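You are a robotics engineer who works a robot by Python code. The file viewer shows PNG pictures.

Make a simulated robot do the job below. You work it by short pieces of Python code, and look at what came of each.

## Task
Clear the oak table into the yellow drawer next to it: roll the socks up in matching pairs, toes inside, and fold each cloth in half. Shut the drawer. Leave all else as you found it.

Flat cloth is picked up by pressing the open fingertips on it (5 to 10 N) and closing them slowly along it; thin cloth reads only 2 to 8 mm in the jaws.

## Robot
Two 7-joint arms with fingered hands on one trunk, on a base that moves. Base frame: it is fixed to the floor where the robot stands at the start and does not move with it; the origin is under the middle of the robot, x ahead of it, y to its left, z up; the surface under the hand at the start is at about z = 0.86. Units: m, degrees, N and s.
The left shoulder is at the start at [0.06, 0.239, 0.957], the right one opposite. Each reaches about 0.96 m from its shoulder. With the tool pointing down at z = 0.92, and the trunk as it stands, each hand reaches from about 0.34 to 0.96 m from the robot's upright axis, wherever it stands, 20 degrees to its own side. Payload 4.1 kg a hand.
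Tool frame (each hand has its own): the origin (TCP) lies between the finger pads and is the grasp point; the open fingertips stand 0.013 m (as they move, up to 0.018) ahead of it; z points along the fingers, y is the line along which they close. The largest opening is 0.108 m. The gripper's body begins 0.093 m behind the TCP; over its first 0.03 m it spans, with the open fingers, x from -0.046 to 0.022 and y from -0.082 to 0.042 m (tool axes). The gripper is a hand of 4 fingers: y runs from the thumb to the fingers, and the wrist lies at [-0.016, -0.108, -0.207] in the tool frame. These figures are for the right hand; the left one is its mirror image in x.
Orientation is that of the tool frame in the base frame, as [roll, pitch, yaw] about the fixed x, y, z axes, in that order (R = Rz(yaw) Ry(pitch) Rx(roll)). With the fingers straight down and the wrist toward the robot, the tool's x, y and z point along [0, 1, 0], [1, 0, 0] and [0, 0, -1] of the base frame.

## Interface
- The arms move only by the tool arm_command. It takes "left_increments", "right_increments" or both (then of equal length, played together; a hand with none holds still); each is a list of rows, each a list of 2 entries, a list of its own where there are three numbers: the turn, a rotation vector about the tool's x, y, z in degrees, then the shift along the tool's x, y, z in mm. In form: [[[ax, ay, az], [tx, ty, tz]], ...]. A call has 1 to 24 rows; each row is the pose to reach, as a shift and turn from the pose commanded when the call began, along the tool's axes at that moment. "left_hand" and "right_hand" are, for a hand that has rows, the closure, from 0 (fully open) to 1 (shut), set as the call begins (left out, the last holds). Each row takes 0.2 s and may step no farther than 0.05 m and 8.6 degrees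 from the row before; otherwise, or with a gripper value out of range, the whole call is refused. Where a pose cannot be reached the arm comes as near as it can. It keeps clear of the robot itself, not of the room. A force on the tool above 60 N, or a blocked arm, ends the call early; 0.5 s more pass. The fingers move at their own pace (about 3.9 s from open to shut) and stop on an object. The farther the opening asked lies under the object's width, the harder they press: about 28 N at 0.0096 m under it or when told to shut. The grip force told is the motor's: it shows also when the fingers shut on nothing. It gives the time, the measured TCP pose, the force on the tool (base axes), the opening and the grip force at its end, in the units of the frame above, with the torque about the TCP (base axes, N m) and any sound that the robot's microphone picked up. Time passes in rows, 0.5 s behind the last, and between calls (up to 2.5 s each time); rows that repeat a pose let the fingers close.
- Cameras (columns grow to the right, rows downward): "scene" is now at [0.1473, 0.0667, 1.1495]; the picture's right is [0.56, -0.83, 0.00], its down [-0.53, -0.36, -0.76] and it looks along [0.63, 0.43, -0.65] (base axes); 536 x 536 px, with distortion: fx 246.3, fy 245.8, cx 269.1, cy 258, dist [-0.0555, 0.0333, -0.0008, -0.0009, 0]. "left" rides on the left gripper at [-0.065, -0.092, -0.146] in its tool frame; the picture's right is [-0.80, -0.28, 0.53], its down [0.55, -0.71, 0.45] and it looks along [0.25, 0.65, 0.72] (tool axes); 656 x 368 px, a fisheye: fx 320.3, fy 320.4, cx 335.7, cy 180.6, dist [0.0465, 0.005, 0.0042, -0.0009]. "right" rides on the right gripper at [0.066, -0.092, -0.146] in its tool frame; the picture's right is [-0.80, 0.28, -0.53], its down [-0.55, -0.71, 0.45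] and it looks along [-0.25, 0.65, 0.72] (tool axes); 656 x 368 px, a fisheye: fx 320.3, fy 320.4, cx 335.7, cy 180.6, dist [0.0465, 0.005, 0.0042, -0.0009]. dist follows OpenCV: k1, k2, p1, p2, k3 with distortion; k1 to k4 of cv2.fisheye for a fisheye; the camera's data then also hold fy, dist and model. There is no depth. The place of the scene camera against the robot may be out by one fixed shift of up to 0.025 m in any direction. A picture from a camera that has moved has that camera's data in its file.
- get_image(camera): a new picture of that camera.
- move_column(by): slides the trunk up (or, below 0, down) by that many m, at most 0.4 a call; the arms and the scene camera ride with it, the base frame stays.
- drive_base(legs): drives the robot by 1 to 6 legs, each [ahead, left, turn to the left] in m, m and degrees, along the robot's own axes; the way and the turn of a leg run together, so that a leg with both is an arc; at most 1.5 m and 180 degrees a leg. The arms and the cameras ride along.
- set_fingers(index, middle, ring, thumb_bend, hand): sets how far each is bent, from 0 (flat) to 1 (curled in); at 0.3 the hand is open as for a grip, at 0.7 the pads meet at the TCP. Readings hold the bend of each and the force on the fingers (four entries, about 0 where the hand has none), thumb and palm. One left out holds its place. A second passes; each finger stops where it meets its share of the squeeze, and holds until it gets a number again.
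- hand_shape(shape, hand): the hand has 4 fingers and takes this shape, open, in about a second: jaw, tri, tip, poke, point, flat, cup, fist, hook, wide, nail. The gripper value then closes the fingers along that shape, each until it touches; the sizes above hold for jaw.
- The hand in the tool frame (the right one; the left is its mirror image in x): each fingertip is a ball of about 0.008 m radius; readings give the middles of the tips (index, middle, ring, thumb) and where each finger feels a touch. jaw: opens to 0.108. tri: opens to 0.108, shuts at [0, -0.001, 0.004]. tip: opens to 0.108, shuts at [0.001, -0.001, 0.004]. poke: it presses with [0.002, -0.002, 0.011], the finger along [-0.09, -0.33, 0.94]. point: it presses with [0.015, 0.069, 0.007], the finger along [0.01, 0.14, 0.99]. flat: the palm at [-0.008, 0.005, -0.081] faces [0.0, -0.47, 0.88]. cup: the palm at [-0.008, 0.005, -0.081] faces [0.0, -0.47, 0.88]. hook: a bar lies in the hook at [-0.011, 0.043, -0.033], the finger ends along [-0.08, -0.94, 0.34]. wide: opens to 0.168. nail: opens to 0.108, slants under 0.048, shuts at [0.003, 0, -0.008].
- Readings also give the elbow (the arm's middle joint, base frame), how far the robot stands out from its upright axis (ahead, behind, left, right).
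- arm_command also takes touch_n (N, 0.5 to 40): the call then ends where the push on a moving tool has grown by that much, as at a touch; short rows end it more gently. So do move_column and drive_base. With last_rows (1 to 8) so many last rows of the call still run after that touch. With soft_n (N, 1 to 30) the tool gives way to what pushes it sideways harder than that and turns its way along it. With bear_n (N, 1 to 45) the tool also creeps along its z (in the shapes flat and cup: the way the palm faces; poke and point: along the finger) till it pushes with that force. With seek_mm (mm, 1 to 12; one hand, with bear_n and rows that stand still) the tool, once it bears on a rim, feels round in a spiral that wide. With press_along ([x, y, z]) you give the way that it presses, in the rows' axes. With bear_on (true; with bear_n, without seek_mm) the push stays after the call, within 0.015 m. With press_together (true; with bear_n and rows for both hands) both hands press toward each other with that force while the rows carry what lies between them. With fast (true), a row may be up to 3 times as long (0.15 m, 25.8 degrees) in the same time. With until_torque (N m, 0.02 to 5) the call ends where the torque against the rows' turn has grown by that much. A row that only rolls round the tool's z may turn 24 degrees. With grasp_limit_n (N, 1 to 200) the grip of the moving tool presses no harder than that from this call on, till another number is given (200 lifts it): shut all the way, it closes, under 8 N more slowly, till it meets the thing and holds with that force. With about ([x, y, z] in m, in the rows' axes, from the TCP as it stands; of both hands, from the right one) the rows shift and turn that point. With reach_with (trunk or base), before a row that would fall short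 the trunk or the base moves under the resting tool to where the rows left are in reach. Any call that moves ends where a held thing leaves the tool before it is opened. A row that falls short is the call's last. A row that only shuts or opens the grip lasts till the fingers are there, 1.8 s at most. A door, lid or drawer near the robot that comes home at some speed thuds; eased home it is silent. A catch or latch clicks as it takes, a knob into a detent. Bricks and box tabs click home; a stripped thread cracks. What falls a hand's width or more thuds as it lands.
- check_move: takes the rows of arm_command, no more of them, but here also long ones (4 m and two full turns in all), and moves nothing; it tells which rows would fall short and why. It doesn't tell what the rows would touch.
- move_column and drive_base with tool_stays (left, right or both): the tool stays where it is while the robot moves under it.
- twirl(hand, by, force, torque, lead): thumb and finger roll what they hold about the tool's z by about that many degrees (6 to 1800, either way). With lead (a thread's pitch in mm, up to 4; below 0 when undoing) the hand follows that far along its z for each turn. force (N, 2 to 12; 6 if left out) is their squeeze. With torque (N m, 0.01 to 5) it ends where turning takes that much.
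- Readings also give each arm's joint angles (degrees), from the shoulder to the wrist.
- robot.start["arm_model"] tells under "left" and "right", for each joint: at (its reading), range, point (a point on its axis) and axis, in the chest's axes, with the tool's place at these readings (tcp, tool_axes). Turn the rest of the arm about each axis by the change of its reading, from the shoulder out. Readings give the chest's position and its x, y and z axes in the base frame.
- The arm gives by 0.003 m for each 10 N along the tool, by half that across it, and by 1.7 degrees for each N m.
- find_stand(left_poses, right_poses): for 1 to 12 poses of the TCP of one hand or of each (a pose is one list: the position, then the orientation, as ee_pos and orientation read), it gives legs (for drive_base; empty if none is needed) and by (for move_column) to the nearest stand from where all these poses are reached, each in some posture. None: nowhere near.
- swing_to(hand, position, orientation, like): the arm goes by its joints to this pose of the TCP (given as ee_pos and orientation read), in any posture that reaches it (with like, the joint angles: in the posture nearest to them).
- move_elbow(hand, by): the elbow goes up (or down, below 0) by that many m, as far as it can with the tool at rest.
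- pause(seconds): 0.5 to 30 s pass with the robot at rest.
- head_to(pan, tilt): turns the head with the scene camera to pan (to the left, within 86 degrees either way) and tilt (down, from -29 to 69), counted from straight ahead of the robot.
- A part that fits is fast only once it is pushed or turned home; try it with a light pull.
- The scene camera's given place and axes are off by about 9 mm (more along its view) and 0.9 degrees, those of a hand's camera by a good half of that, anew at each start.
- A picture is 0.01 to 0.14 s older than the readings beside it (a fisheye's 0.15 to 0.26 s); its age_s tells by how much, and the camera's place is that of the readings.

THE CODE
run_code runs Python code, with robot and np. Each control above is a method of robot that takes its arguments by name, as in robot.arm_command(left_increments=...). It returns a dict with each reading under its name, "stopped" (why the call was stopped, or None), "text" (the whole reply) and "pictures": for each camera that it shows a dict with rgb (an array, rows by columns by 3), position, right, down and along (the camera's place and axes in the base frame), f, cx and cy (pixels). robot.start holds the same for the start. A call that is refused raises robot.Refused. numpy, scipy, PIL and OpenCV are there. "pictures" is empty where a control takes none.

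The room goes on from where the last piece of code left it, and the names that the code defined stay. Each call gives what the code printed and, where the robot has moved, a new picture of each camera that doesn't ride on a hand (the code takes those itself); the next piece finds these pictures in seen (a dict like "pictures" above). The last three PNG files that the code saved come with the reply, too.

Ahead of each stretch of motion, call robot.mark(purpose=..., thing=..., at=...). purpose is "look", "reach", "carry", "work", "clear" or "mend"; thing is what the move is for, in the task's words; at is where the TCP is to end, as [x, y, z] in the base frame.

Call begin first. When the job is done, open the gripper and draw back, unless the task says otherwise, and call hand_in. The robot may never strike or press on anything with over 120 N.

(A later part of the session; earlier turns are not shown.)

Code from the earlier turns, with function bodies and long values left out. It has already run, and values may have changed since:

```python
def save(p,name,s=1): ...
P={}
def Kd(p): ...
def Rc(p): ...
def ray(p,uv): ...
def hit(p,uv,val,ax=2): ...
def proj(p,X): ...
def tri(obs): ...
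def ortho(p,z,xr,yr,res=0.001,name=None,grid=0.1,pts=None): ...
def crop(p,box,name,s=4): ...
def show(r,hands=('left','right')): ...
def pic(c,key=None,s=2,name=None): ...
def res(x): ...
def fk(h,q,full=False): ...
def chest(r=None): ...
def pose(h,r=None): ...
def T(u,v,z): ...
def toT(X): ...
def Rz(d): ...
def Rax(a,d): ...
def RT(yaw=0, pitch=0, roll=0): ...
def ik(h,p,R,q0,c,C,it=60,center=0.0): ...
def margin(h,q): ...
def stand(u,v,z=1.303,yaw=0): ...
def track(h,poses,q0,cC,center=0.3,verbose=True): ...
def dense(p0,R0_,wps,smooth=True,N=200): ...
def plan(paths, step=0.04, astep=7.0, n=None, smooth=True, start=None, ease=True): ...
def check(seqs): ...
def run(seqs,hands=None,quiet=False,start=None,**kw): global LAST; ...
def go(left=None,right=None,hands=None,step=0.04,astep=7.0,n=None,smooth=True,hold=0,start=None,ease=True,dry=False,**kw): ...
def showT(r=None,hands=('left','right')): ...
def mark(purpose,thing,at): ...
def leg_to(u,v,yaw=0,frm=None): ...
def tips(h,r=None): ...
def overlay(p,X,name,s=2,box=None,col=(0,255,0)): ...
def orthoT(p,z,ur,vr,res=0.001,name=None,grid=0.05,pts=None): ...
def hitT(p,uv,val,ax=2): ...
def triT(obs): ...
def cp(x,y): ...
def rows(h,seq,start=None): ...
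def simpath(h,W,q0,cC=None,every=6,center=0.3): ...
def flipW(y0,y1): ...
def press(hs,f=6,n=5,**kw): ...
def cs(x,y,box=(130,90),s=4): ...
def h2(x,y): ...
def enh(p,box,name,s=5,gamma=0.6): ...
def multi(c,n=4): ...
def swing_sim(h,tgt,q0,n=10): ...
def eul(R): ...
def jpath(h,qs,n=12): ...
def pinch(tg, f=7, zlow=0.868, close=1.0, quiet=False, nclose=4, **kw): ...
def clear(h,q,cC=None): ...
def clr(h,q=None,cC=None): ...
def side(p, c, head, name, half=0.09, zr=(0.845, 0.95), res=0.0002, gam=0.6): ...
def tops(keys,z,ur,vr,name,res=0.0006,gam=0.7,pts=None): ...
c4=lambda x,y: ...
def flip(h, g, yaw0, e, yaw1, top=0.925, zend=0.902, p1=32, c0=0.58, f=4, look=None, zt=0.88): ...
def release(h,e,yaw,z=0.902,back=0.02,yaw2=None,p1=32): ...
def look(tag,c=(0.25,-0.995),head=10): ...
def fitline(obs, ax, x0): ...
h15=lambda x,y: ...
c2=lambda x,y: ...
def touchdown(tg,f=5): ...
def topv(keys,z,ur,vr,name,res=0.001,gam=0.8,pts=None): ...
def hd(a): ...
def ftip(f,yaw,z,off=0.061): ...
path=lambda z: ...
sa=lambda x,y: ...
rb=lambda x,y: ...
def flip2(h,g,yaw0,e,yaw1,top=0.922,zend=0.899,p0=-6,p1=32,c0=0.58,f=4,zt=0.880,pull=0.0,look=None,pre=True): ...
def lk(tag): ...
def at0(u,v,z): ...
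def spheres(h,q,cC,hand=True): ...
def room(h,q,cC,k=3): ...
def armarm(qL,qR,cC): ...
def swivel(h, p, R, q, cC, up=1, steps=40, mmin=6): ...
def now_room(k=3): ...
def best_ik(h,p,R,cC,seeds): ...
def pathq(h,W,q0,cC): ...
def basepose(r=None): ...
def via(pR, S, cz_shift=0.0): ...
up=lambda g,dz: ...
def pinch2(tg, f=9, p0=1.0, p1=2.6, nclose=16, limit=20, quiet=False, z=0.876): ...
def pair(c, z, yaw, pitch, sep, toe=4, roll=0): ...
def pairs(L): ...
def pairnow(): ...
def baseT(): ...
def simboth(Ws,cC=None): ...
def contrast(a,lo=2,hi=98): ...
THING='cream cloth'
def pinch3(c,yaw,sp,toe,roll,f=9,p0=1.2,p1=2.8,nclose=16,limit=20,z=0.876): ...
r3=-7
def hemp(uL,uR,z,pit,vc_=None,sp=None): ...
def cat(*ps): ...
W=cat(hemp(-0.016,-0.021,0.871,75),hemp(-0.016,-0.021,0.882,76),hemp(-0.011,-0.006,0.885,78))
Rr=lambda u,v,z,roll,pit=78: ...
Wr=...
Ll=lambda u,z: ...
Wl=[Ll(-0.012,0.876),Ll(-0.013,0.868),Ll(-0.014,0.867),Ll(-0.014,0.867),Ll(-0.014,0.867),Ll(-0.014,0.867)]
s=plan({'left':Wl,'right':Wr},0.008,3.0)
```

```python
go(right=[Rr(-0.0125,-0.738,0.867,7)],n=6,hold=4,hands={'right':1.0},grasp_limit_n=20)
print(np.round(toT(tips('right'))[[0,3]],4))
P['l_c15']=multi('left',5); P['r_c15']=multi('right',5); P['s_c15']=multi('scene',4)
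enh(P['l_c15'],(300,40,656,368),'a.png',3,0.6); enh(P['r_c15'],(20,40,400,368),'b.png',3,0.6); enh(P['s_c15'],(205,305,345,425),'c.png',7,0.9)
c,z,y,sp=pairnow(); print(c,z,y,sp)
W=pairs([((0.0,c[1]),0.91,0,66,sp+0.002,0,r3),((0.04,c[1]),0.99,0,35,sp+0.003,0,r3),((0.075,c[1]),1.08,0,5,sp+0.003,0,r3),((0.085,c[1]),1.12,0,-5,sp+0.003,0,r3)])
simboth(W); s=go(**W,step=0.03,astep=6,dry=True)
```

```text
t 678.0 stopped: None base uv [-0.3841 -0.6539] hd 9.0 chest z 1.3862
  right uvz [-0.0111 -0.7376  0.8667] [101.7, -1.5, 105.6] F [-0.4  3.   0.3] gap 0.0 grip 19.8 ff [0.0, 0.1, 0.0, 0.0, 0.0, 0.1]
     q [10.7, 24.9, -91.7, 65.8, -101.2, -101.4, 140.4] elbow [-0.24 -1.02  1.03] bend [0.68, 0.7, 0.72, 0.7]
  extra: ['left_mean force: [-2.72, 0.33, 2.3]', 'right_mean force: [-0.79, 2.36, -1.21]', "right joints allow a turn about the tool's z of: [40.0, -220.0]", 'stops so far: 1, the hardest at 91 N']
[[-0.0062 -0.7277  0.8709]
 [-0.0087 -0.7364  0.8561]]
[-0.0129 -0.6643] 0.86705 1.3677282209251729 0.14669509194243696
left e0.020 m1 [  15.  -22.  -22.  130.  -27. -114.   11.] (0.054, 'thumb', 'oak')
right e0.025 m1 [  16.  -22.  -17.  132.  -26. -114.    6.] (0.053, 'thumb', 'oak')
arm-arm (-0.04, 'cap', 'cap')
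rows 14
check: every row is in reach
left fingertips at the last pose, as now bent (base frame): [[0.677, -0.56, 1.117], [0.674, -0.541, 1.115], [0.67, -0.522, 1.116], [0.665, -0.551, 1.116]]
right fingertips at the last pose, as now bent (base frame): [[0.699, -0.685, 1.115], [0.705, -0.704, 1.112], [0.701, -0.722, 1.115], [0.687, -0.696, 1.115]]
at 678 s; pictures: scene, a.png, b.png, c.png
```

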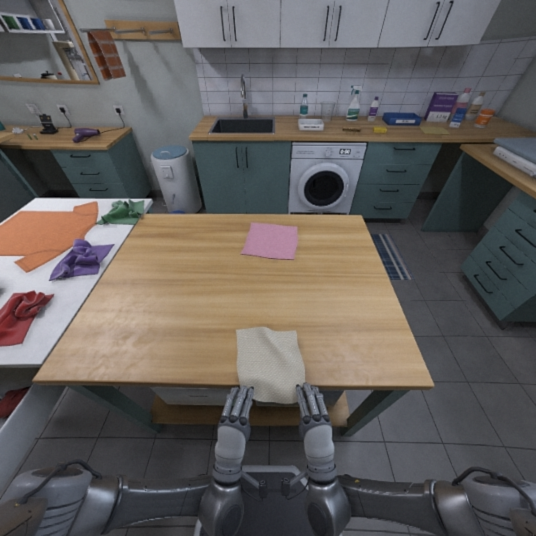

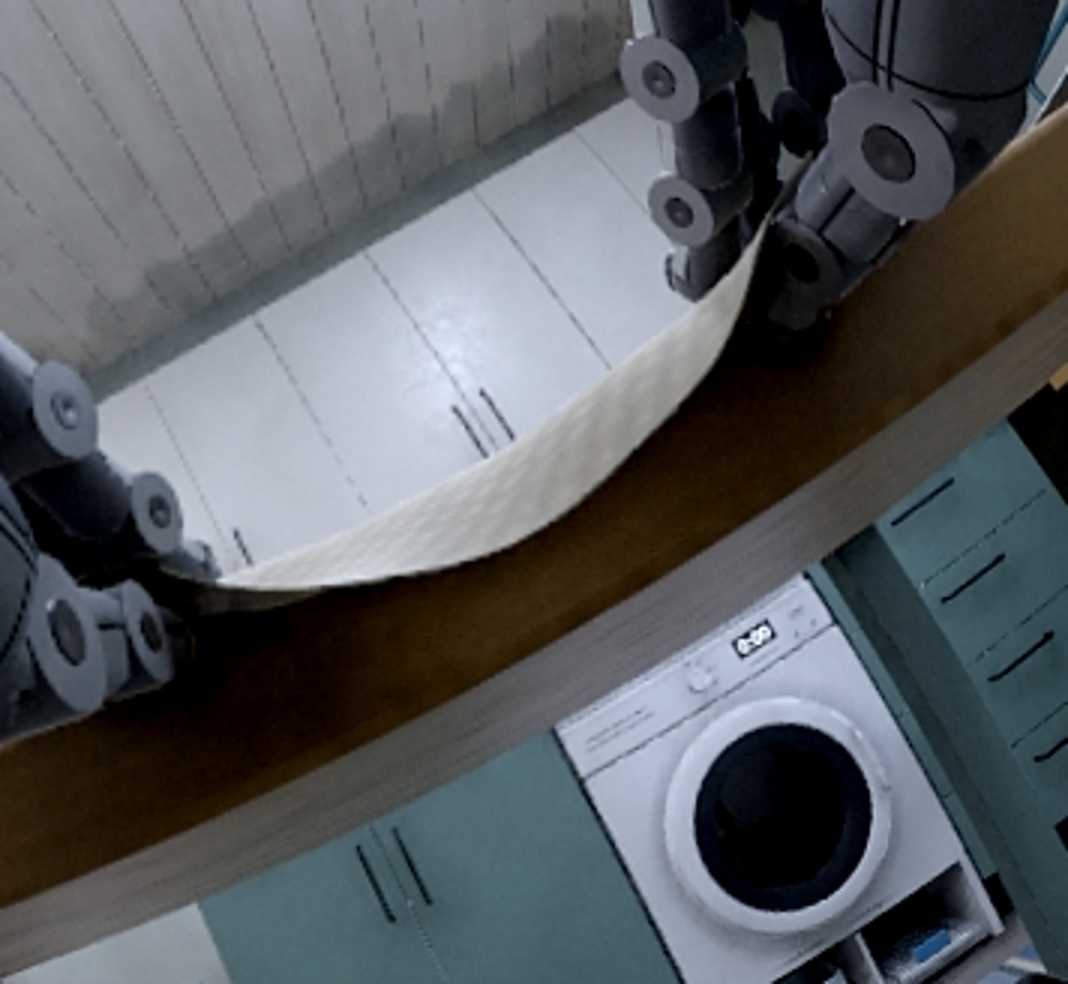

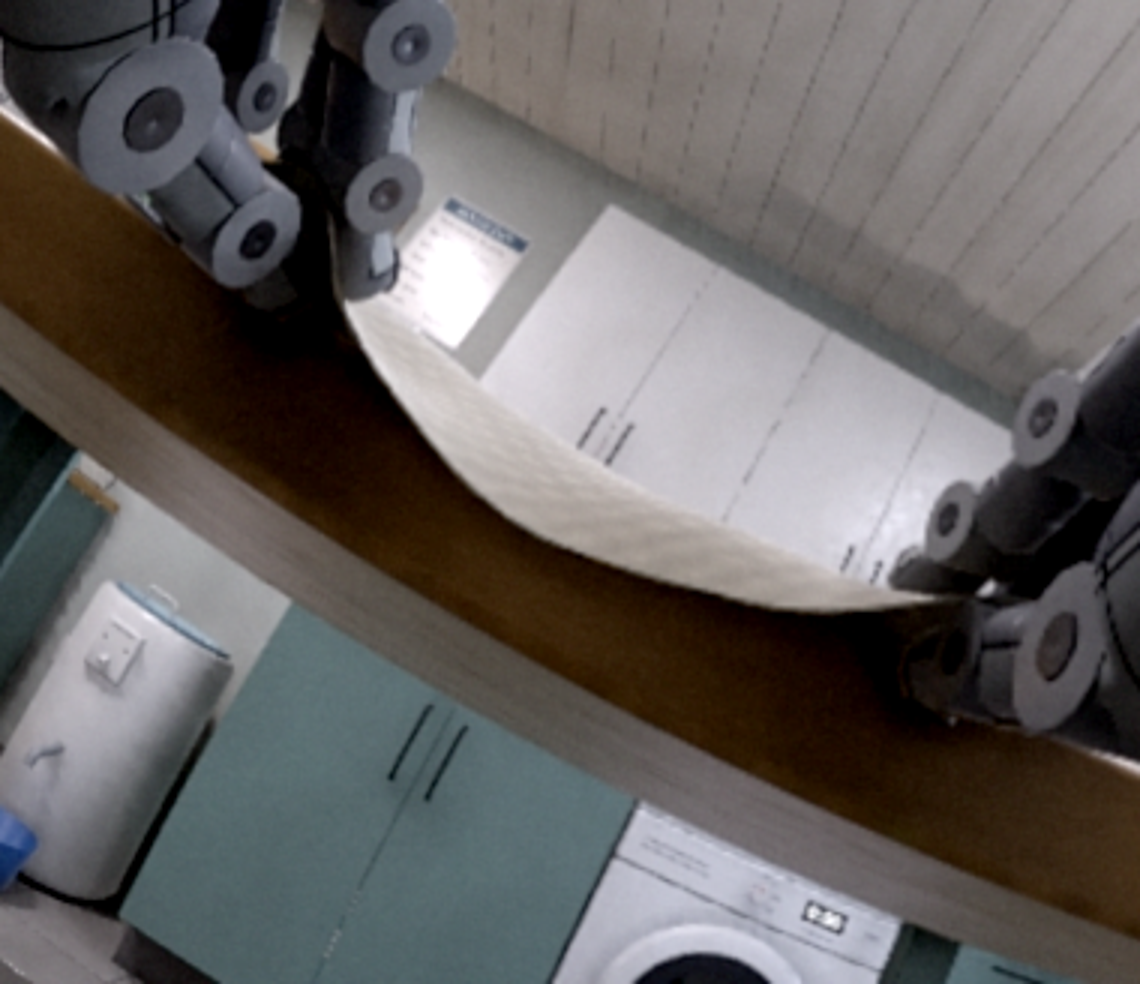

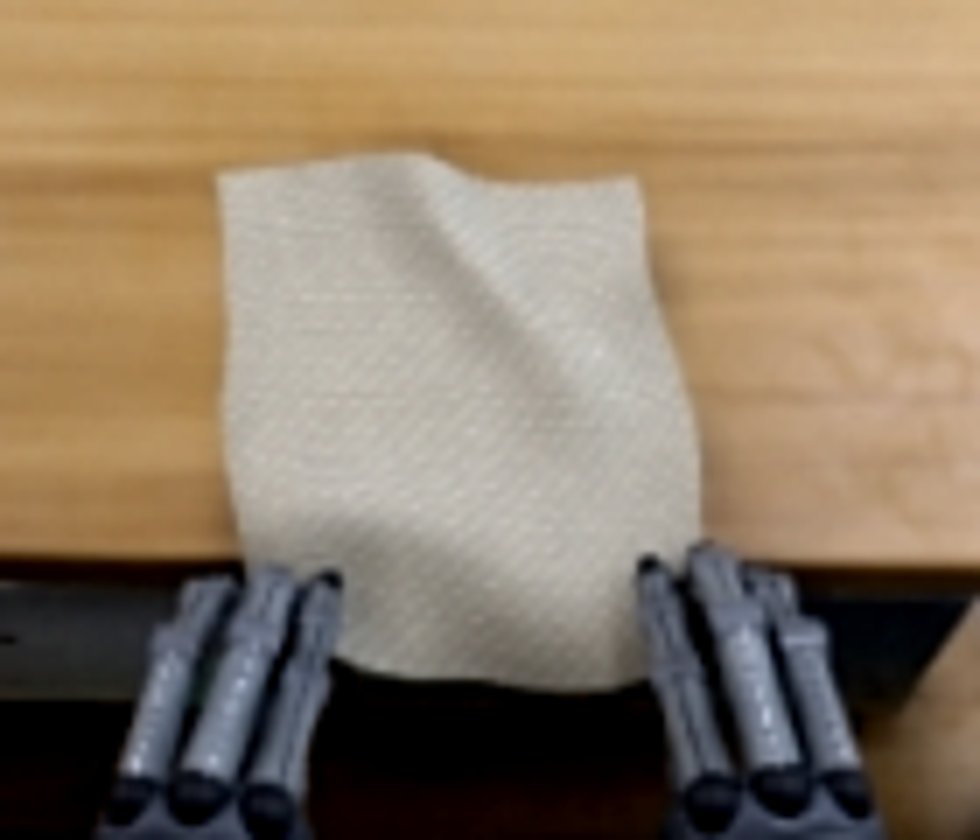

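```python
mark('carry',THING,T(-0.02,0.39,0.65))
sp=0.151
W=pairs([((-0.012,c[1]),0.895,0,68,0.149,0,r3),((0.02,c[1]),0.94,0,42,sp,0,r3),((0.07,c[1]),0.985,0,18,sp,0,r3)])
s=plan(W,0.025,6)
if 'every row' in check(s):
    run(s)
    W=pairs([((0.10,c[1]),1.05,0,4,sp,0,r3),((0.10,c[1]),1.12,0,-3,sp,0,r3)]); simboth(W); go(**W,step=0.03,dry=True)
    lk('c16'); save(P['l_c16'],'a.png',1.5); save(P['r_c16'],'b.png',1.5)
```

```text
check: every row is in reach
left fingertips at the last pose, as now bent (base frame): [[0.663, -0.562, 0.982], [0.66, -0.542, 0.98], [0.656, -0.523, 0.981], [0.652, -0.552, 0.978]]
right fingertips at the last pose, as now bent (base frame): [[0.686, -0.688, 0.982], [0.693, -0.707, 0.98], [0.688, -0.725, 0.98], [0.674, -0.699, 0.977]]
t 681.3 stopped: None base uv [-0.3842 -0.6538] hd 9.0 chest z 1.3856
  left uvz [ 0.0702 -0.589   0.9846] [162.2, 6.6, 96.9] F [0.  0.9 1.4] gap 0.0 grip 20.2 ff [0.0, 0.1, 0.0, 0.0, 0.0, 0.1]
     q [22.3, 35.0, -77.4, 128.5, -26.0, -87.1, 88.3] elbow [-0.16 -0.22  1.08] bend [0.69, 0.71, 0.72, 0.7]
  right uvz [ 0.0707 -0.7398  0.9846] [162.0, -6.6, 100.9] F [-1.1  0.9 -1. ] gap 0.0 grip 20.0 ff [0.0, 0.0, 0.0, 0.0, 0.0, 0.0]
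     q [22.0, 41.0, -77.6, 130.7, -25.9, -84.4, 90.9] elbow [-0.16 -1.11  1.11] bend [0.68, 0.67, 0.72, 0.7]
  extra: ["left joints allow a turn about the tool's z of: [230.0, -40.0]", "right joints allow a turn about the tool's z of: [40.0, -250.0]", 'stops so far: 1, the hardest at 91 N']
left e0.007 m1 [  17.  -22.  -21.  129.  -26. -114.   11.] (0.145, 'thumb', 'oak')
right e0.012 m1 [  17.  -22.  -16.  132.  -25. -114.    6.] (0.145, 'thumb', 'oak')
arm-arm (-0.037, 'cap', 'cap')
rows 5
check: every row is in reach
left fingertips at the last pose, as now bent (base frame): [[0.694, -0.556, 1.116], [0.687, -0.538, 1.114], [0.684, -0.519, 1.117], [0.682, -0.547, 1.117]]
right fingertips at the last pose, as now bent (base frame): [[0.713, -0.683, 1.116], [0.721, -0.701, 1.111], [0.715, -0.721, 1.116], [0.702, -0.694, 1.116]]
at 681 s; pictures: scene, a.png, b.png
```

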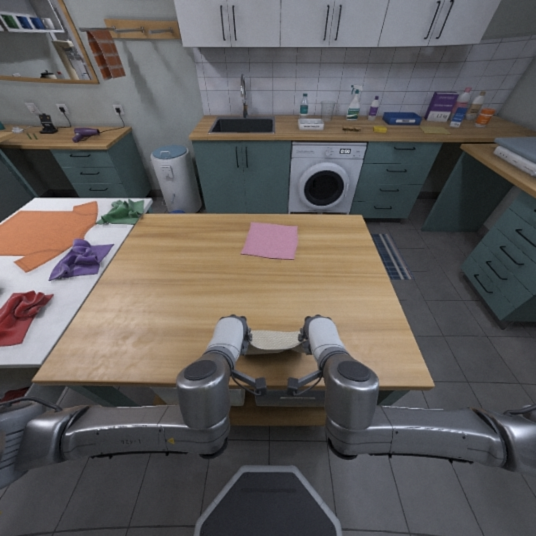

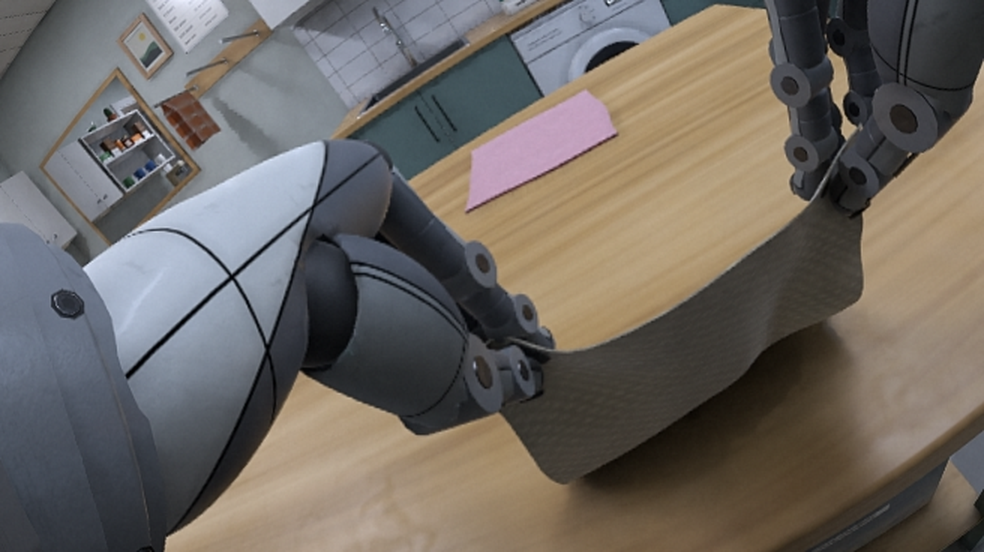

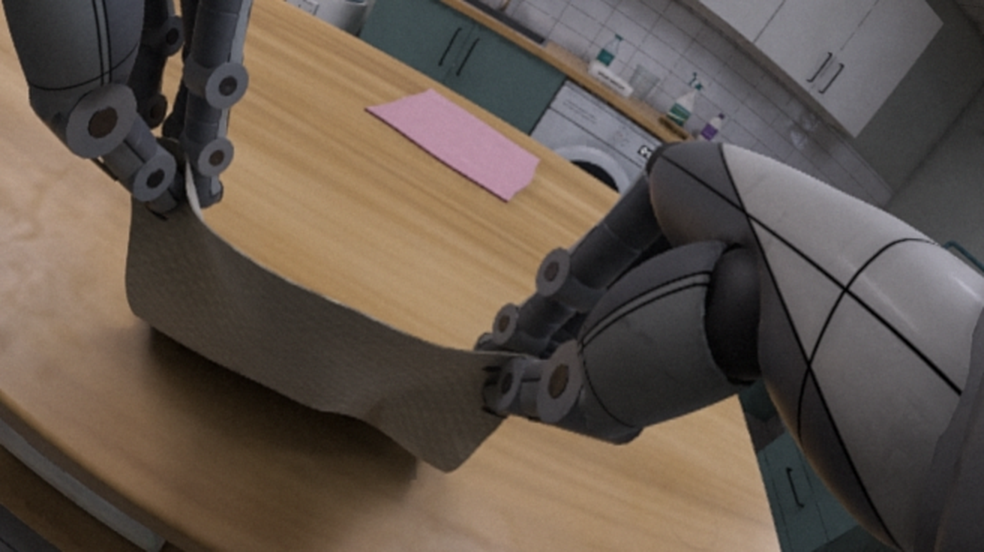

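```python
LAST=robot.move_elbow(hand='left',by=0.17); print(LAST['text'][:200])
LAST=robot.move_elbow(hand='right',by=0.14); showT(LAST)
W=pairs([((0.095,c[1]),1.05,0,4,0.153,0,r3),((0.085,c[1]),1.13,0,-6,0.154,0,r3)]); simboth(W)
s=plan(W,0.03,6)
if 'every row' in check(s):
    run(s)
    lk('c17'); P['s_c17']=multi('scene',3); save(P['l_c17'],'a.png',1.5); save(P['r_c17'],'b.png',1.5); enh(P['s_c17'],(190,240,360,400),'c.png',6,0.9)
```

```text
time_s: 683.1
left_ee_pos: [0.6586, -0.5499, 0.9848]
left_orientation: [162.0, 6.6, 97.0]
left_wrist_force: [-1.3, 0.4, 1.1]
left_ft_torque: [0.08, -0.07, -0.01]
left_finger_gap: 0.0
left_grip_force: 
t 684.8 stopped: None base uv [-0.3841 -0.6539] hd 9.0 chest z 1.3868
  left uvz [ 0.0702 -0.589   0.9846] [162.1, 6.6, 96.9] F [-0.6  2.8  1. ] gap 0.0 grip 19.8 ff [0.0, 0.0, 0.1, 0.0, 0.1, 0.0]
     q [63.0, 37.5, -119.9, 131.4, -12.4, -97.4, 133.0] elbow [ 0.03 -0.26  1.26] bend [0.69, 0.71, 0.72, 0.7]
  right uvz [ 0.0708 -0.74    0.9846] [161.9, -6.6, 100.8] F [-0.4  1.3 -1.1] gap 0.0 grip 19.9 ff [0.1, 0.0, 0.0, 0.0, 0.1, 0.1]
     q [58.2, 44.0, -117.4, 132.6, -17.6, -94.1, 128.9] elbow [-0.   -1.08  1.25] bend [0.68, 0.67, 0.72, 0.7]
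  extra: ['stops so far: 1, the hardest at 91 N']
left e0.035 m1 [  17.  -22.  -21.  131.  -28. -114.   10.] (0.145, 'thumb', 'oak')
right e0.040 m1 [  17.  -22.  -16.  133.  -27. -114.    5.] (0.145, 'thumb', 'oak')
arm-arm (-0.031, 'cap', 'cap')
check: every row is in reach
left fingertips at the last pose, as now bent (base frame): [[0.678, -0.557, 1.126], [0.672, -0.539, 1.124], [0.669, -0.52, 1.127], [0.667, -0.548, 1.128]]
right fingertips at the last pose, as now bent (base frame): [[0.699, -0.687, 1.126], [0.706, -0.705, 1.121], [0.701, -0.724, 1.125], [0.688, -0.698, 1.127]]
t 687.8 stopped: None base uv [-0.3842 -0.6537] hd 9.0 chest z 1.3861
  left uvz [ 0.0849 -0.5884  1.1305] [-174.0, 6.9, 99.6] F [-0.2  0.5  0.7] gap 0.0 grip 19.9 ff [0.1, 0.1, 0.0, 0.0, 0.0, 0.0]
     q [112.6, 45.9, -129.7, 144.3, 32.9, -58.3, 144.4] elbow [ 0.03 -0.3   1.57] bend [0.68, 0.71, 0.72, 0.7]
  right uvz [ 0.0843 -0.7422  1.1297] [-174.1, -6.8, 98.5] F [-1.   0.5 -0.6] gap 0.0 grip 19.8 ff [0.1, 0.0, 0.0, 0.0, 0.0, 0.0]
     q [121.2, 45.0, -145.0, 144.5, 21.4, -49.1, 154.1] elbow [ 0.02 -0.99  1.62] bend [0.67, 0.67, 0.72, 0.7]
  extra: ["left joints allow a turn about the tool's z of: [360.0, -50.0]", "right joints allow a turn about the tool's z of: [50.0, -360.0]", 'stops so far: 1, the hardest at 91 N']
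at 689 s; pictures: scene, a.png, b.png, c.png
```

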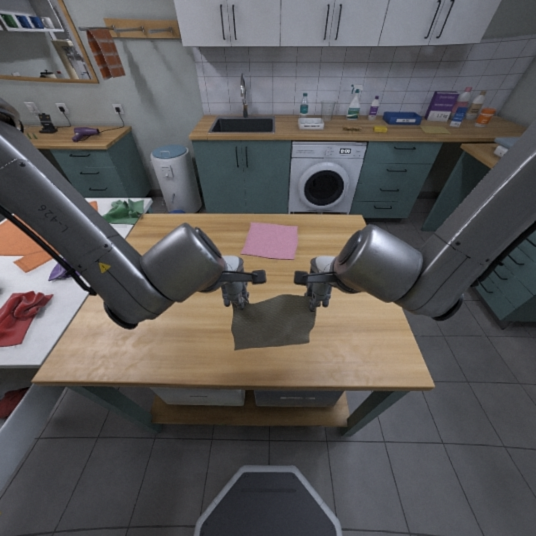

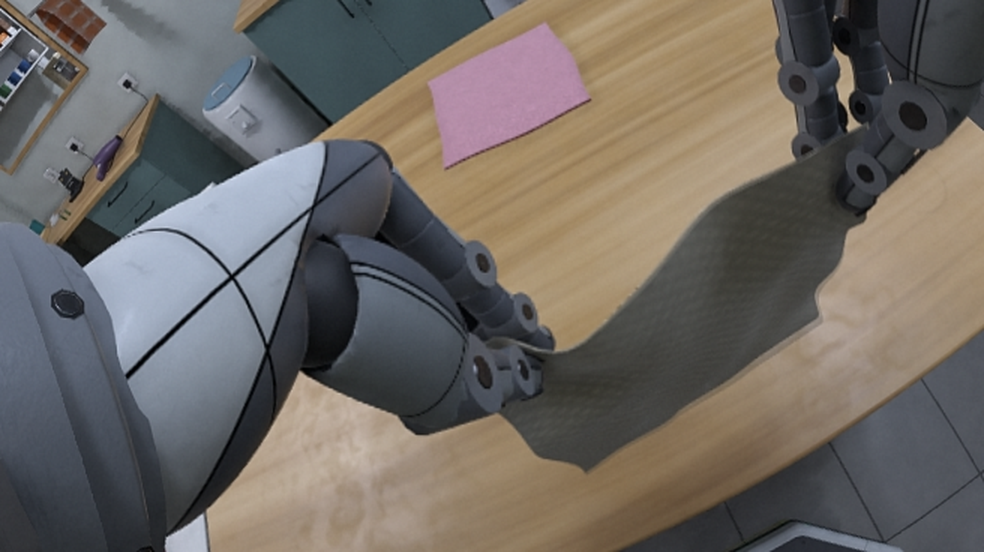

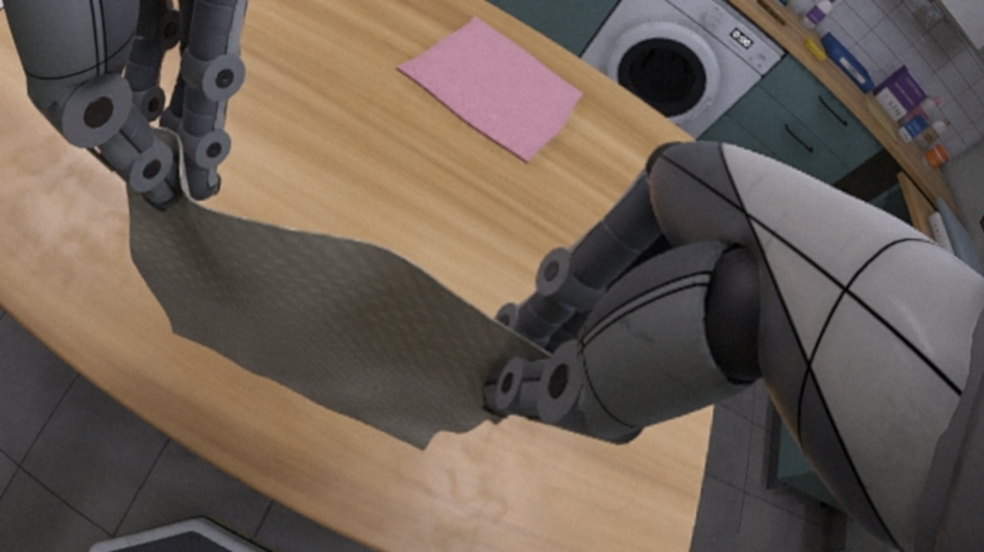

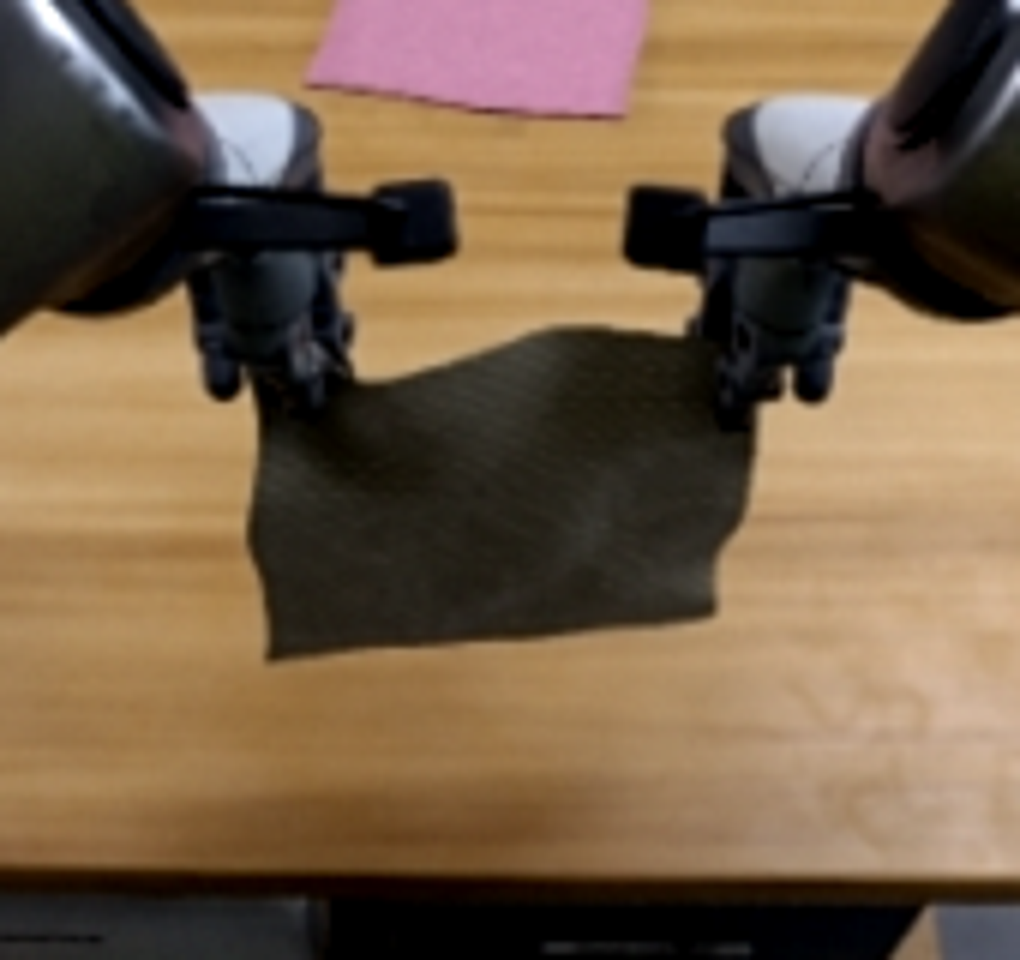

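```python
for a,b_ in (((586,472),(174,331)),((819,318),(424,449))):
    print(triT([(P['l_c17'],np.array(a)/1.5),(P['r_c17'],np.array(b_)/1.5)]))
leg=leg_to(-0.535,0.39,0); print(leg)
LAST=robot.drive_base(legs=[leg]); showT(LAST)
lk('c18'); P['s_c18']=multi('scene',3); save(P['l_c18'],'a.png',1.5); save(P['r_c18'],'b.png',1.5); enh(P['s_c18'],(170,240,400,460),'c.png',4,0.9)
```

```text
(array([ 0.0652, -0.5647,  0.9483]), [0.0, 0.0])
(array([ 0.0772, -0.7579,  0.9629]), [0.0, 0.0])
[-0.1508, 1.0437, 0.0]
t 695.1 stopped: None base uv [-0.5357  0.3903] hd 9.3 chest z 1.3861
  left uvz [-0.069   0.4514  1.1301] [-174.0, 6.9, 99.8] F [-0.6  0.8  0.3] gap 0.0 grip 20.1 ff [0.1, 0.0, 0.1, 0.0, 0.1, 0.0]
     q [112.5, 45.9, -129.7, 144.4, 32.7, -58.4, 144.5] elbow [-0.12  0.74  1.57] bend [0.68, 0.71, 0.72, 0.7]
  right uvz [-0.0686  0.2974  1.1297] [-174.1, -6.8, 98.7] F [-0.7  0.  -0.1] gap 0.0 grip 20.6 ff [0.0, 0.1, 0.0, 0.0, 0.1, 0.0]
     q [121.2, 45.0, -145.0, 144.6, 21.4, -49.1, 154.1] elbow [-0.14  0.05  1.62] bend [0.67, 0.67, 0.72, 0.7]
  extra: ['stops so far: 1, the hardest at 91 N']
at 695 s; pictures: scene, a.png, b.png, c.png
```

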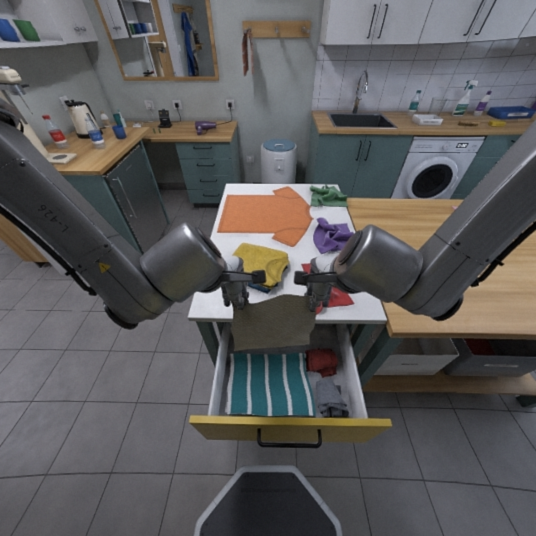

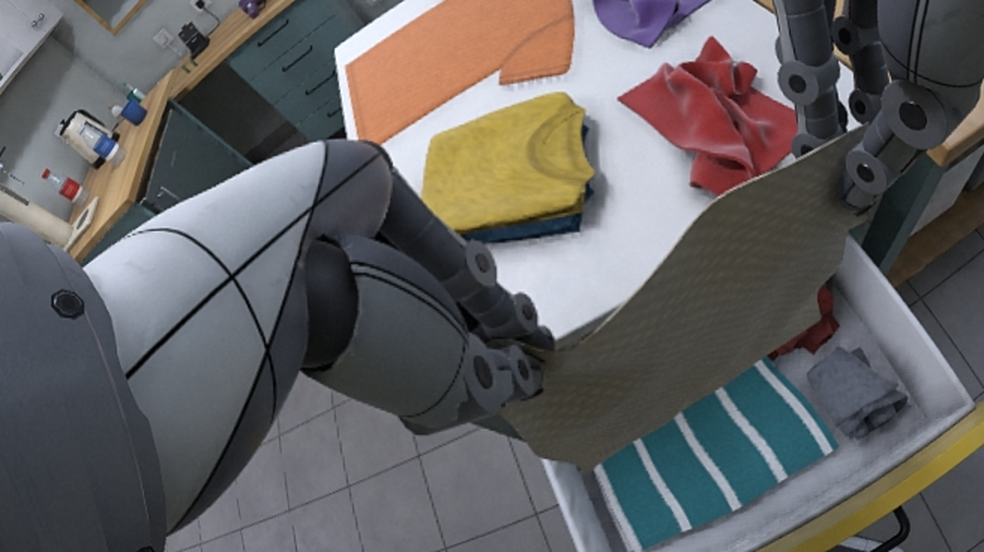

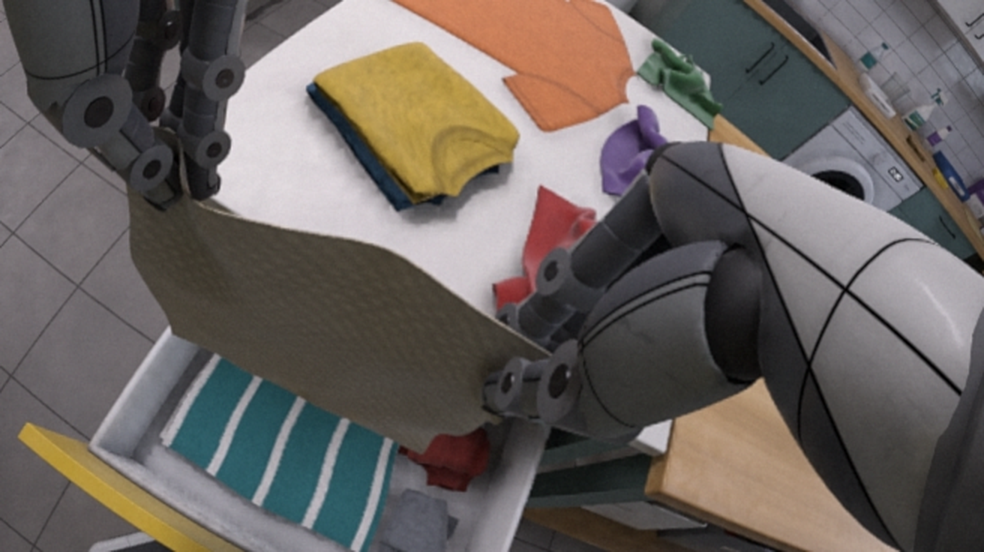

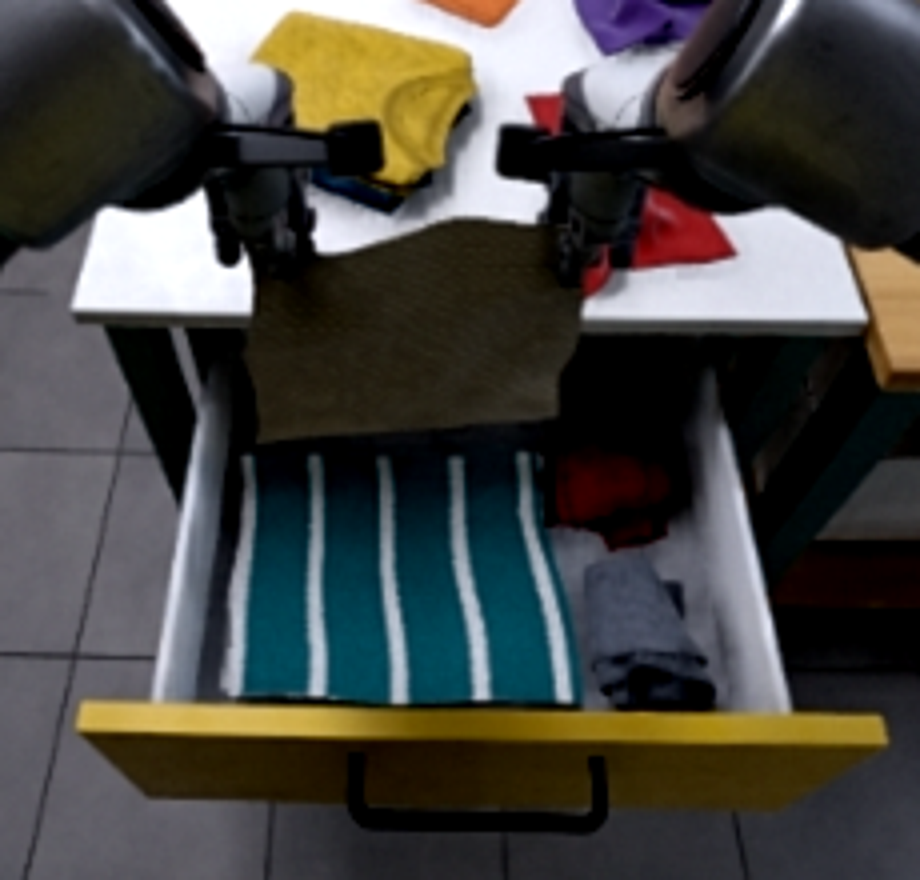

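```python
def pr(u,z,pit,dz=0.0,du=0.0,v=0.385,sp=0.155,roll=-7):
    return {'left':(T(u+du/2,v+sp/2,z+dz/2),RT(0,pit,roll)),'right':(T(u-du/2,v-sp/2,z-dz/2),RT(0,pit,-roll))}
W=cat(pr(-0.055,1.0,-4,0.004),pr(-0.048,0.88,0,0.008),pr(-0.05,0.822,1,0.008))
def simq(Ws,q0=None):
    o={}
    for h in Ws:
        o[h],e,m=pathq(h,[pose(h)]+Ws[h],(q0 or {}).get(h,LAST[h+'_joint angles']),chest()); print(h,'e%.3f m%.0f'%(e,m),np.round(o[h][-1]),min(room(h,q,chest(),1)[0] for q in o[h]))
simboth(W)
s=plan(W,0.03,5)
t=check(s)
```

```text
left e0.007 m1 [ 17.  30. -68. 104. -10. -66.  82.] (0.038, 'fing', 'white')
right e0.018 m1 [ 16.  31. -67. 104. -10. -65.  82.] (0.036, 'fing', 'white')
arm-arm (0.006, 'cam', 'cam')
check: every row is in reach
left fingertips at the last pose, as now bent (base frame): [[0.381, 0.46, 0.822], [0.376, 0.478, 0.82], [0.372, 0.497, 0.823], [0.37, 0.467, 0.823]]
right fingertips at the last pose, as now bent (base frame): [[0.403, 0.328, 0.814], [0.411, 0.311, 0.81], [0.405, 0.291, 0.814], [0.392, 0.317, 0.814]]
at 695 s; pictures: scene
```

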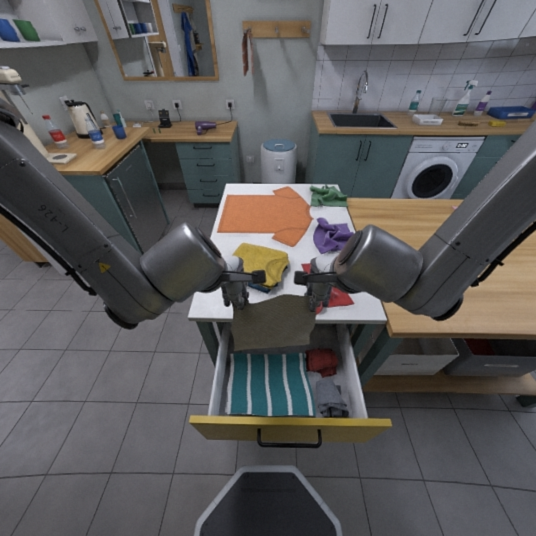

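```python
run(s); now_room()
lk('c19'); P['s_c19']=multi('scene',3); save(P['l_c19'],'a.png',1.5); save(P['r_c19'],'b.png',1.5); enh(P['s_c19'],(190,300,370,440),'c.png',6,0.8)
```

```text
t 698.5 stopped: None base uv [-0.5358  0.3903] hd 9.3 chest z 1.3858
  left uvz [-0.0487  0.4626  0.826 ] [179.2, 7.2, 98.8] F [-1.   1.5  0.6] gap 0.0 grip 20.0 ff [0.0, 0.0, 0.1, 0.1, 0.0, 0.1]
     q [60.9, 34.6, -122.5, 106.6, -2.3, -64.9, 138.3] elbow [-0.13  0.77  1.24] bend [0.68, 0.71, 0.72, 0.7]
  right uvz [-0.0487  0.3077  0.8176] [179.2, -6.9, 99.2] F [-0.8  0.  -0.8] gap 0.0 grip 20.1 ff [0.0, 0.0, 0.1, 0.0, 0.1, 0.1]
     q [58.9, 35.9, -121.7, 105.7, -3.8, -64.3, 137.5] elbow [-0.14  0.    1.23] bend [0.67, 0.67, 0.72, 0.7]
  extra: ["left joints allow a turn about the tool's z of: [360.0, -90.0]", "right joints allow a turn about the tool's z of: [60.0, -360.0]", 'stops so far: 1, the hardest at 91 N']
left [(0.038, 'fing', 'white'), (0.072, 'knuck', 'white'), (0.097, 'palm', 'white')]
right [(0.036, 'fing', 'white'), (0.066, 'knuck', 'white'), (0.092, 'palm', 'white')]
arm-arm (0.009, 'cam', 'cam')
at 699 s; pictures: scene, a.png, b.png, c.png
```

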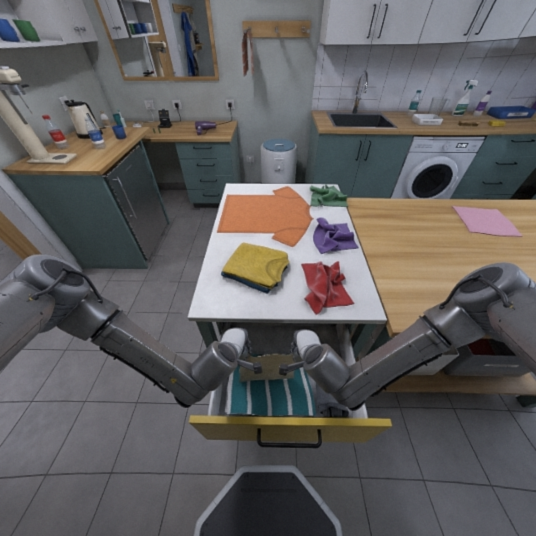

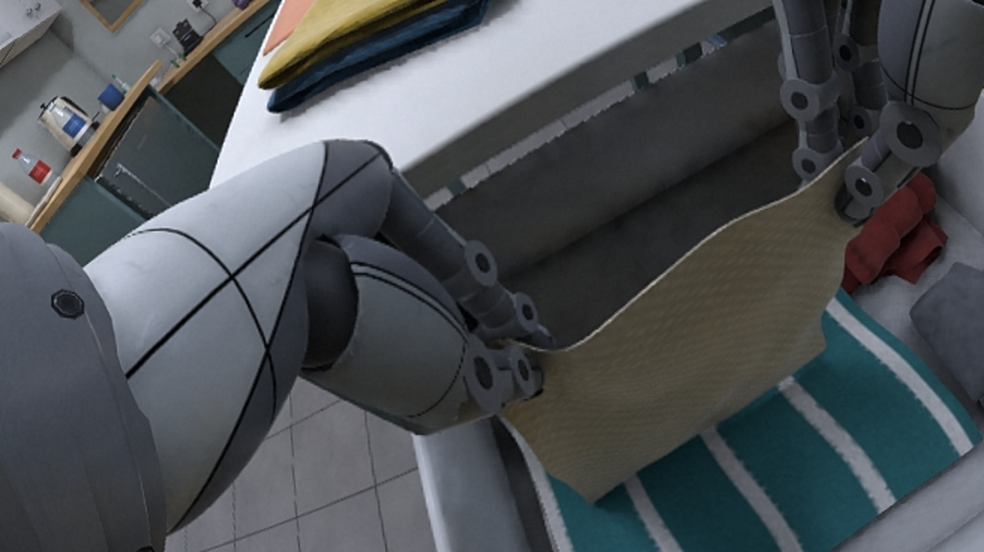

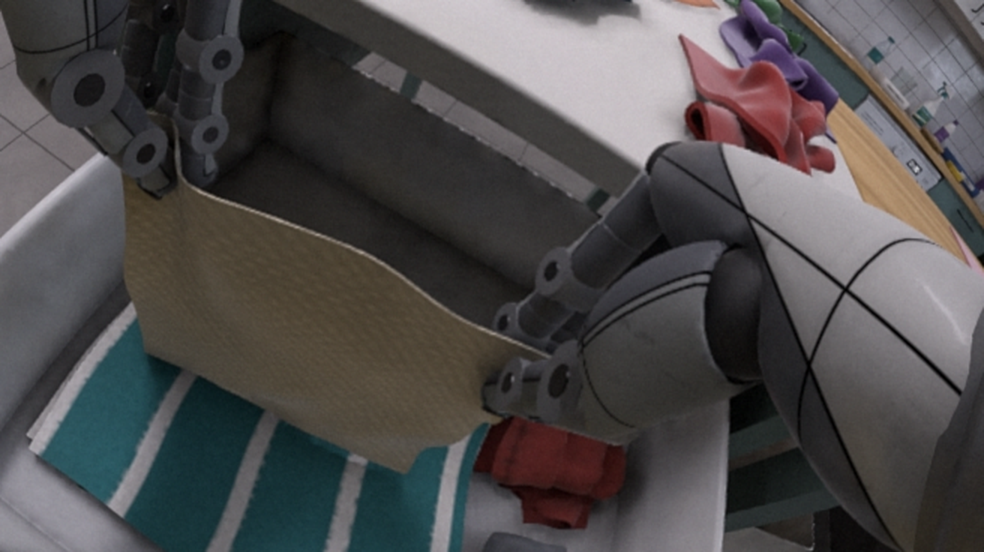

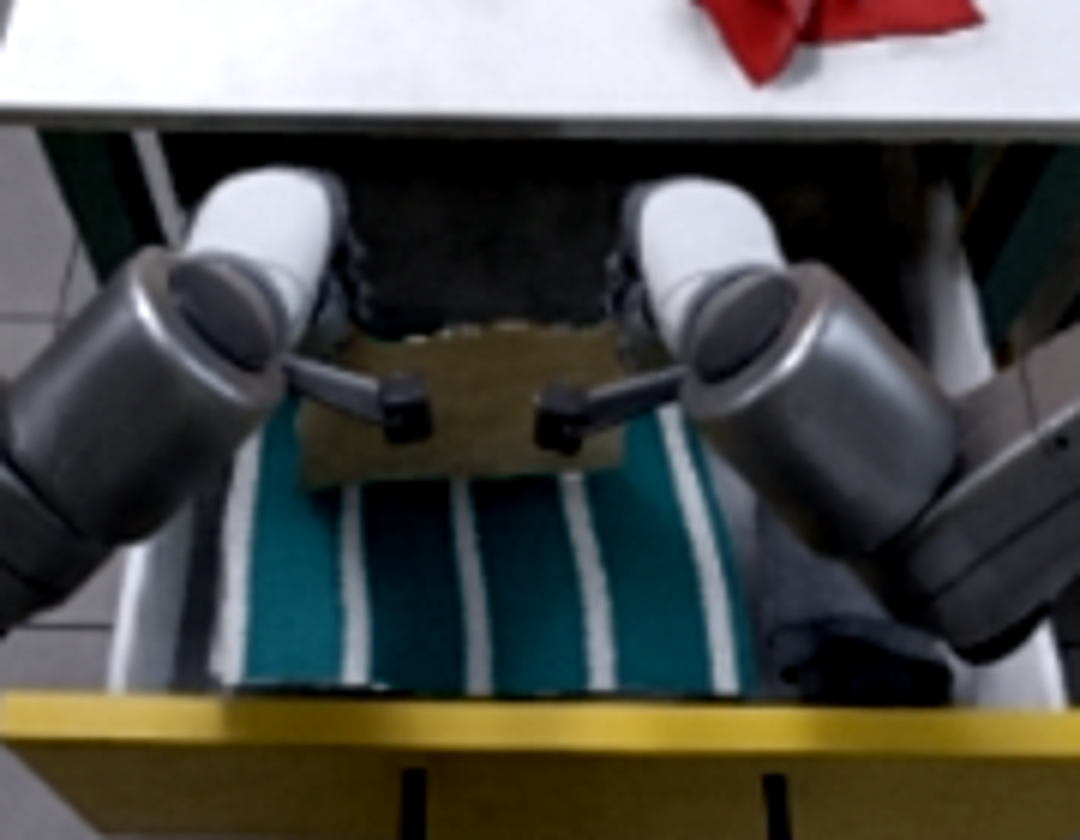

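```python
for a,b_ in (((593,504),(145,351)),((827,346),(408,474)),((779,384),(356,456)),((703,430),(272,414))):
    print(triT([(P['l_c19'],np.array(a)/1.5),(P['r_c19'],np.array(b_)/1.5)]))
print('teal corners',triT([(P['l_t5'],np.array((645,497))/1.5),(P['r_t5'],np.array((104,312))/1.5)]),triT([(P['l_t5'],np.array((924,297))/1.5),(P['r_t5'],np.array((382,518))/1.5)]),triT([(P['l_t5'],np.array((790,410))/1.5),(P['r_t5'],np.array((230,423))/1.5)]))
def simr(Ws):
    # follow the arm from its present joints with no centring
    for h in Ws:
        q=np.array(LAST[h+'_joint angles']); cC=chest(); out=[]
        for p,R in Ws[h]:
            q,e=ik(h,p,R,q,*cC,it=60); out.append((round(e,3),room(h,q,cC,1)[0]))
        print(h,out)
W=cat(pr(-0.055,0.803,0,0.008),pr(-0.075,0.79,-4,0.008),pr(-0.105,0.772,-10,0.008),pr(-0.135,0.74,-18,0.006),pr(-0.132,0.70,-22,0.003),pr(-0.117,0.65,-25,0))
simr(W)
```

```text
(array([-0.0735,  0.4859,  0.6556]), [0.0006, 0.0006])
(array([-0.0551,  0.2957,  0.6492]), [0.0016, 0.0016])
(array([-0.0489,  0.3292,  0.607 ]), [0.0016, 0.0016])
(array([-0.0531,  0.3975,  0.6162]), [0.002, 0.002])
teal corners (array([-0.165 ,  0.5388,  0.5919]), [0.0026, 0.0026]) (array([-0.1702,  0.221 ,  0.5918]), [0.0027, 0.0027]) (array([-0.1715,  0.3852,  0.5962]), [0.0026, 0.0026])
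left [(np.float64(0.0), (0.04, 'fing', 'white')), (np.float64(0.0), (0.057, 'fing', 'white')), (np.float64(0.0), (0.066, 'thumb', 'panel')), (np.float64(0.0), (0.042, 'thumb', 'panel')), (np.float64(0.0), (0.038, 'cap', 'panel')), (np.float64(0.0), (-0.006, 'cap', 'panel'))]
right [(np.float64(0.0), (0.04, 'fing', 'white')), (np.float64(0.0), (0.057, 'fing', 'white')), (np.float64(0.0), (0.065, 'thumb', 'panel')), (np.float64(0.0), (0.04, 'thumb', 'panel')), (np.float64(0.0), (0.035, 'cap', 'panel')), (np.float64(0.0), (-0.006, 'cap', 'panel'))]
at 699 s; pictures: none, as the robot has not moved
```

```python
W=cat(pr(-0.042,0.810,2,0.008,0.008),pr(-0.05,0.799,1,0.008,0.008),pr(-0.072,0.788,-4,0.008,0.006),pr(-0.102,0.77,-10,0.008,0.004),pr(-0.130,0.738,-20,0.006,0.002))
simr(W)
for pit in (-25,-30,-35,-40):
    simr({'left':[pr(-0.13,0.738,-20)['left'],pr(-0.105,0.65,pit)['left']]})
s=plan(W,0.011,3.5)
if 'every row' in check(s):
    mark('work',THING,T(-0.105,0.385,0.65))
    run(s); now_room()
    lk('c20'); P['s_c20']=multi('scene',3); save(P['l_c20'],'a.png',1.5); save(P['r_c20'],'b.png',1.5); topv(['l_c20','r_c20','s_c20'],0.627,(-0.22,0.08),(0.2,0.56),'c.png',res=0.0007)
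```

```text
left [(np.float64(0.0), (0.025, 'fing', 'white')), (np.float64(0.0), (0.032, 'fing', 'white')), (np.float64(0.0), (0.051, 'fing', 'white')), (np.float64(0.0), (0.071, 'thumb', 'panel')), (np.float64(0.0), (0.046, 'fing', 'wallL'))]
right [(np.float64(0.0), (0.033, 'fing', 'white')), (np.float64(0.0), (0.04, 'fing', 'white')), (np.float64(0.0), (0.057, 'fing', 'white')), (np.float64(0.0), (0.064, 'thumb', 'panel')), (np.float64(0.0), (0.047, 'thumb', 'panel'))]
left [(np.float64(0.0), (0.045, 'fing', 'wallL')), (np.float64(0.0), (-0.0, 'cap', 'panel'))]
left [(np.float64(0.0), (0.045, 'fing', 'wallL')), (np.float64(0.0), (0.014, 'cap', 'panel'))]
left [(np.float64(0.0), (0.045, 'fing', 'wallL')), (np.float64(0.0), (0.028, 'cap', 'panel'))]
left [(np.float64(0.0), (0.045, 'fing', 'wallL')), (np.float64(0.0), (0.031, 'knuck', 'wallL'))]
check: every row is in reach
left fingertips at the last pose, as now bent (base frame): [[0.301, 0.447, 0.736], [0.294, 0.465, 0.735], [0.291, 0.485, 0.738], [0.29, 0.456, 0.74]]
right fingertips at the last pose, as now bent (base frame): [[0.32, 0.315, 0.73], [0.326, 0.297, 0.724], [0.322, 0.278, 0.731], [0.31, 0.304, 0.734]]
t 702.2 stopped: None base uv [-0.5357  0.3903] hd 9.3 chest z 1.3861
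  left uvz [-0.1285  0.4628  0.7413] [-160.2, 6.4, 101.5] F [0.6 0.4 1.5] gap 0.0 grip 19.9 ff [0.0, 0.0, 0.1, 0.0, 0.0, 0.0]
     q [57.8, 29.7, -125.7, 99.6, 12.7, -49.7, 134.9] elbow [-0.14  0.75  1.2 ] bend [0.68, 0.71, 0.72, 0.7]
  right uvz [-0.1304  0.3077  0.7353] [-160.1, -6.7, 96.3] F [0.3 0.4 0.1] gap 0.0 grip 19.5 ff [0.0, 0.0, 0.1, 0.0, 0.0, 0.1]
     q [55.4, 31.7, -124.0, 99.2, 11.4, -49.4, 133.5] elbow [-0.15  0.02  1.2 ] bend [0.67, 0.67, 0.72, 0.7]
  extra: ["left joints allow a turn about the tool's z of: [360.0, -110.0]", "right joints allow a turn about the tool's z of: [60.0, -360.0]", 'stops so far: 1, the hardest at 91 N']
left [(0.048, 'fing', 'wallL'), (0.049, 'thumb', 'panel'), (0.065, 'thumb', 'front')]
right [(0.047, 'thumb', 'panel'), (0.06, 'thumb', 'front'), (0.066, 'palm', 'panel')]
arm-arm (0.007, 'cam', 'cam')
at 702 s; pictures: scene, a.png, b.png, c.png
```

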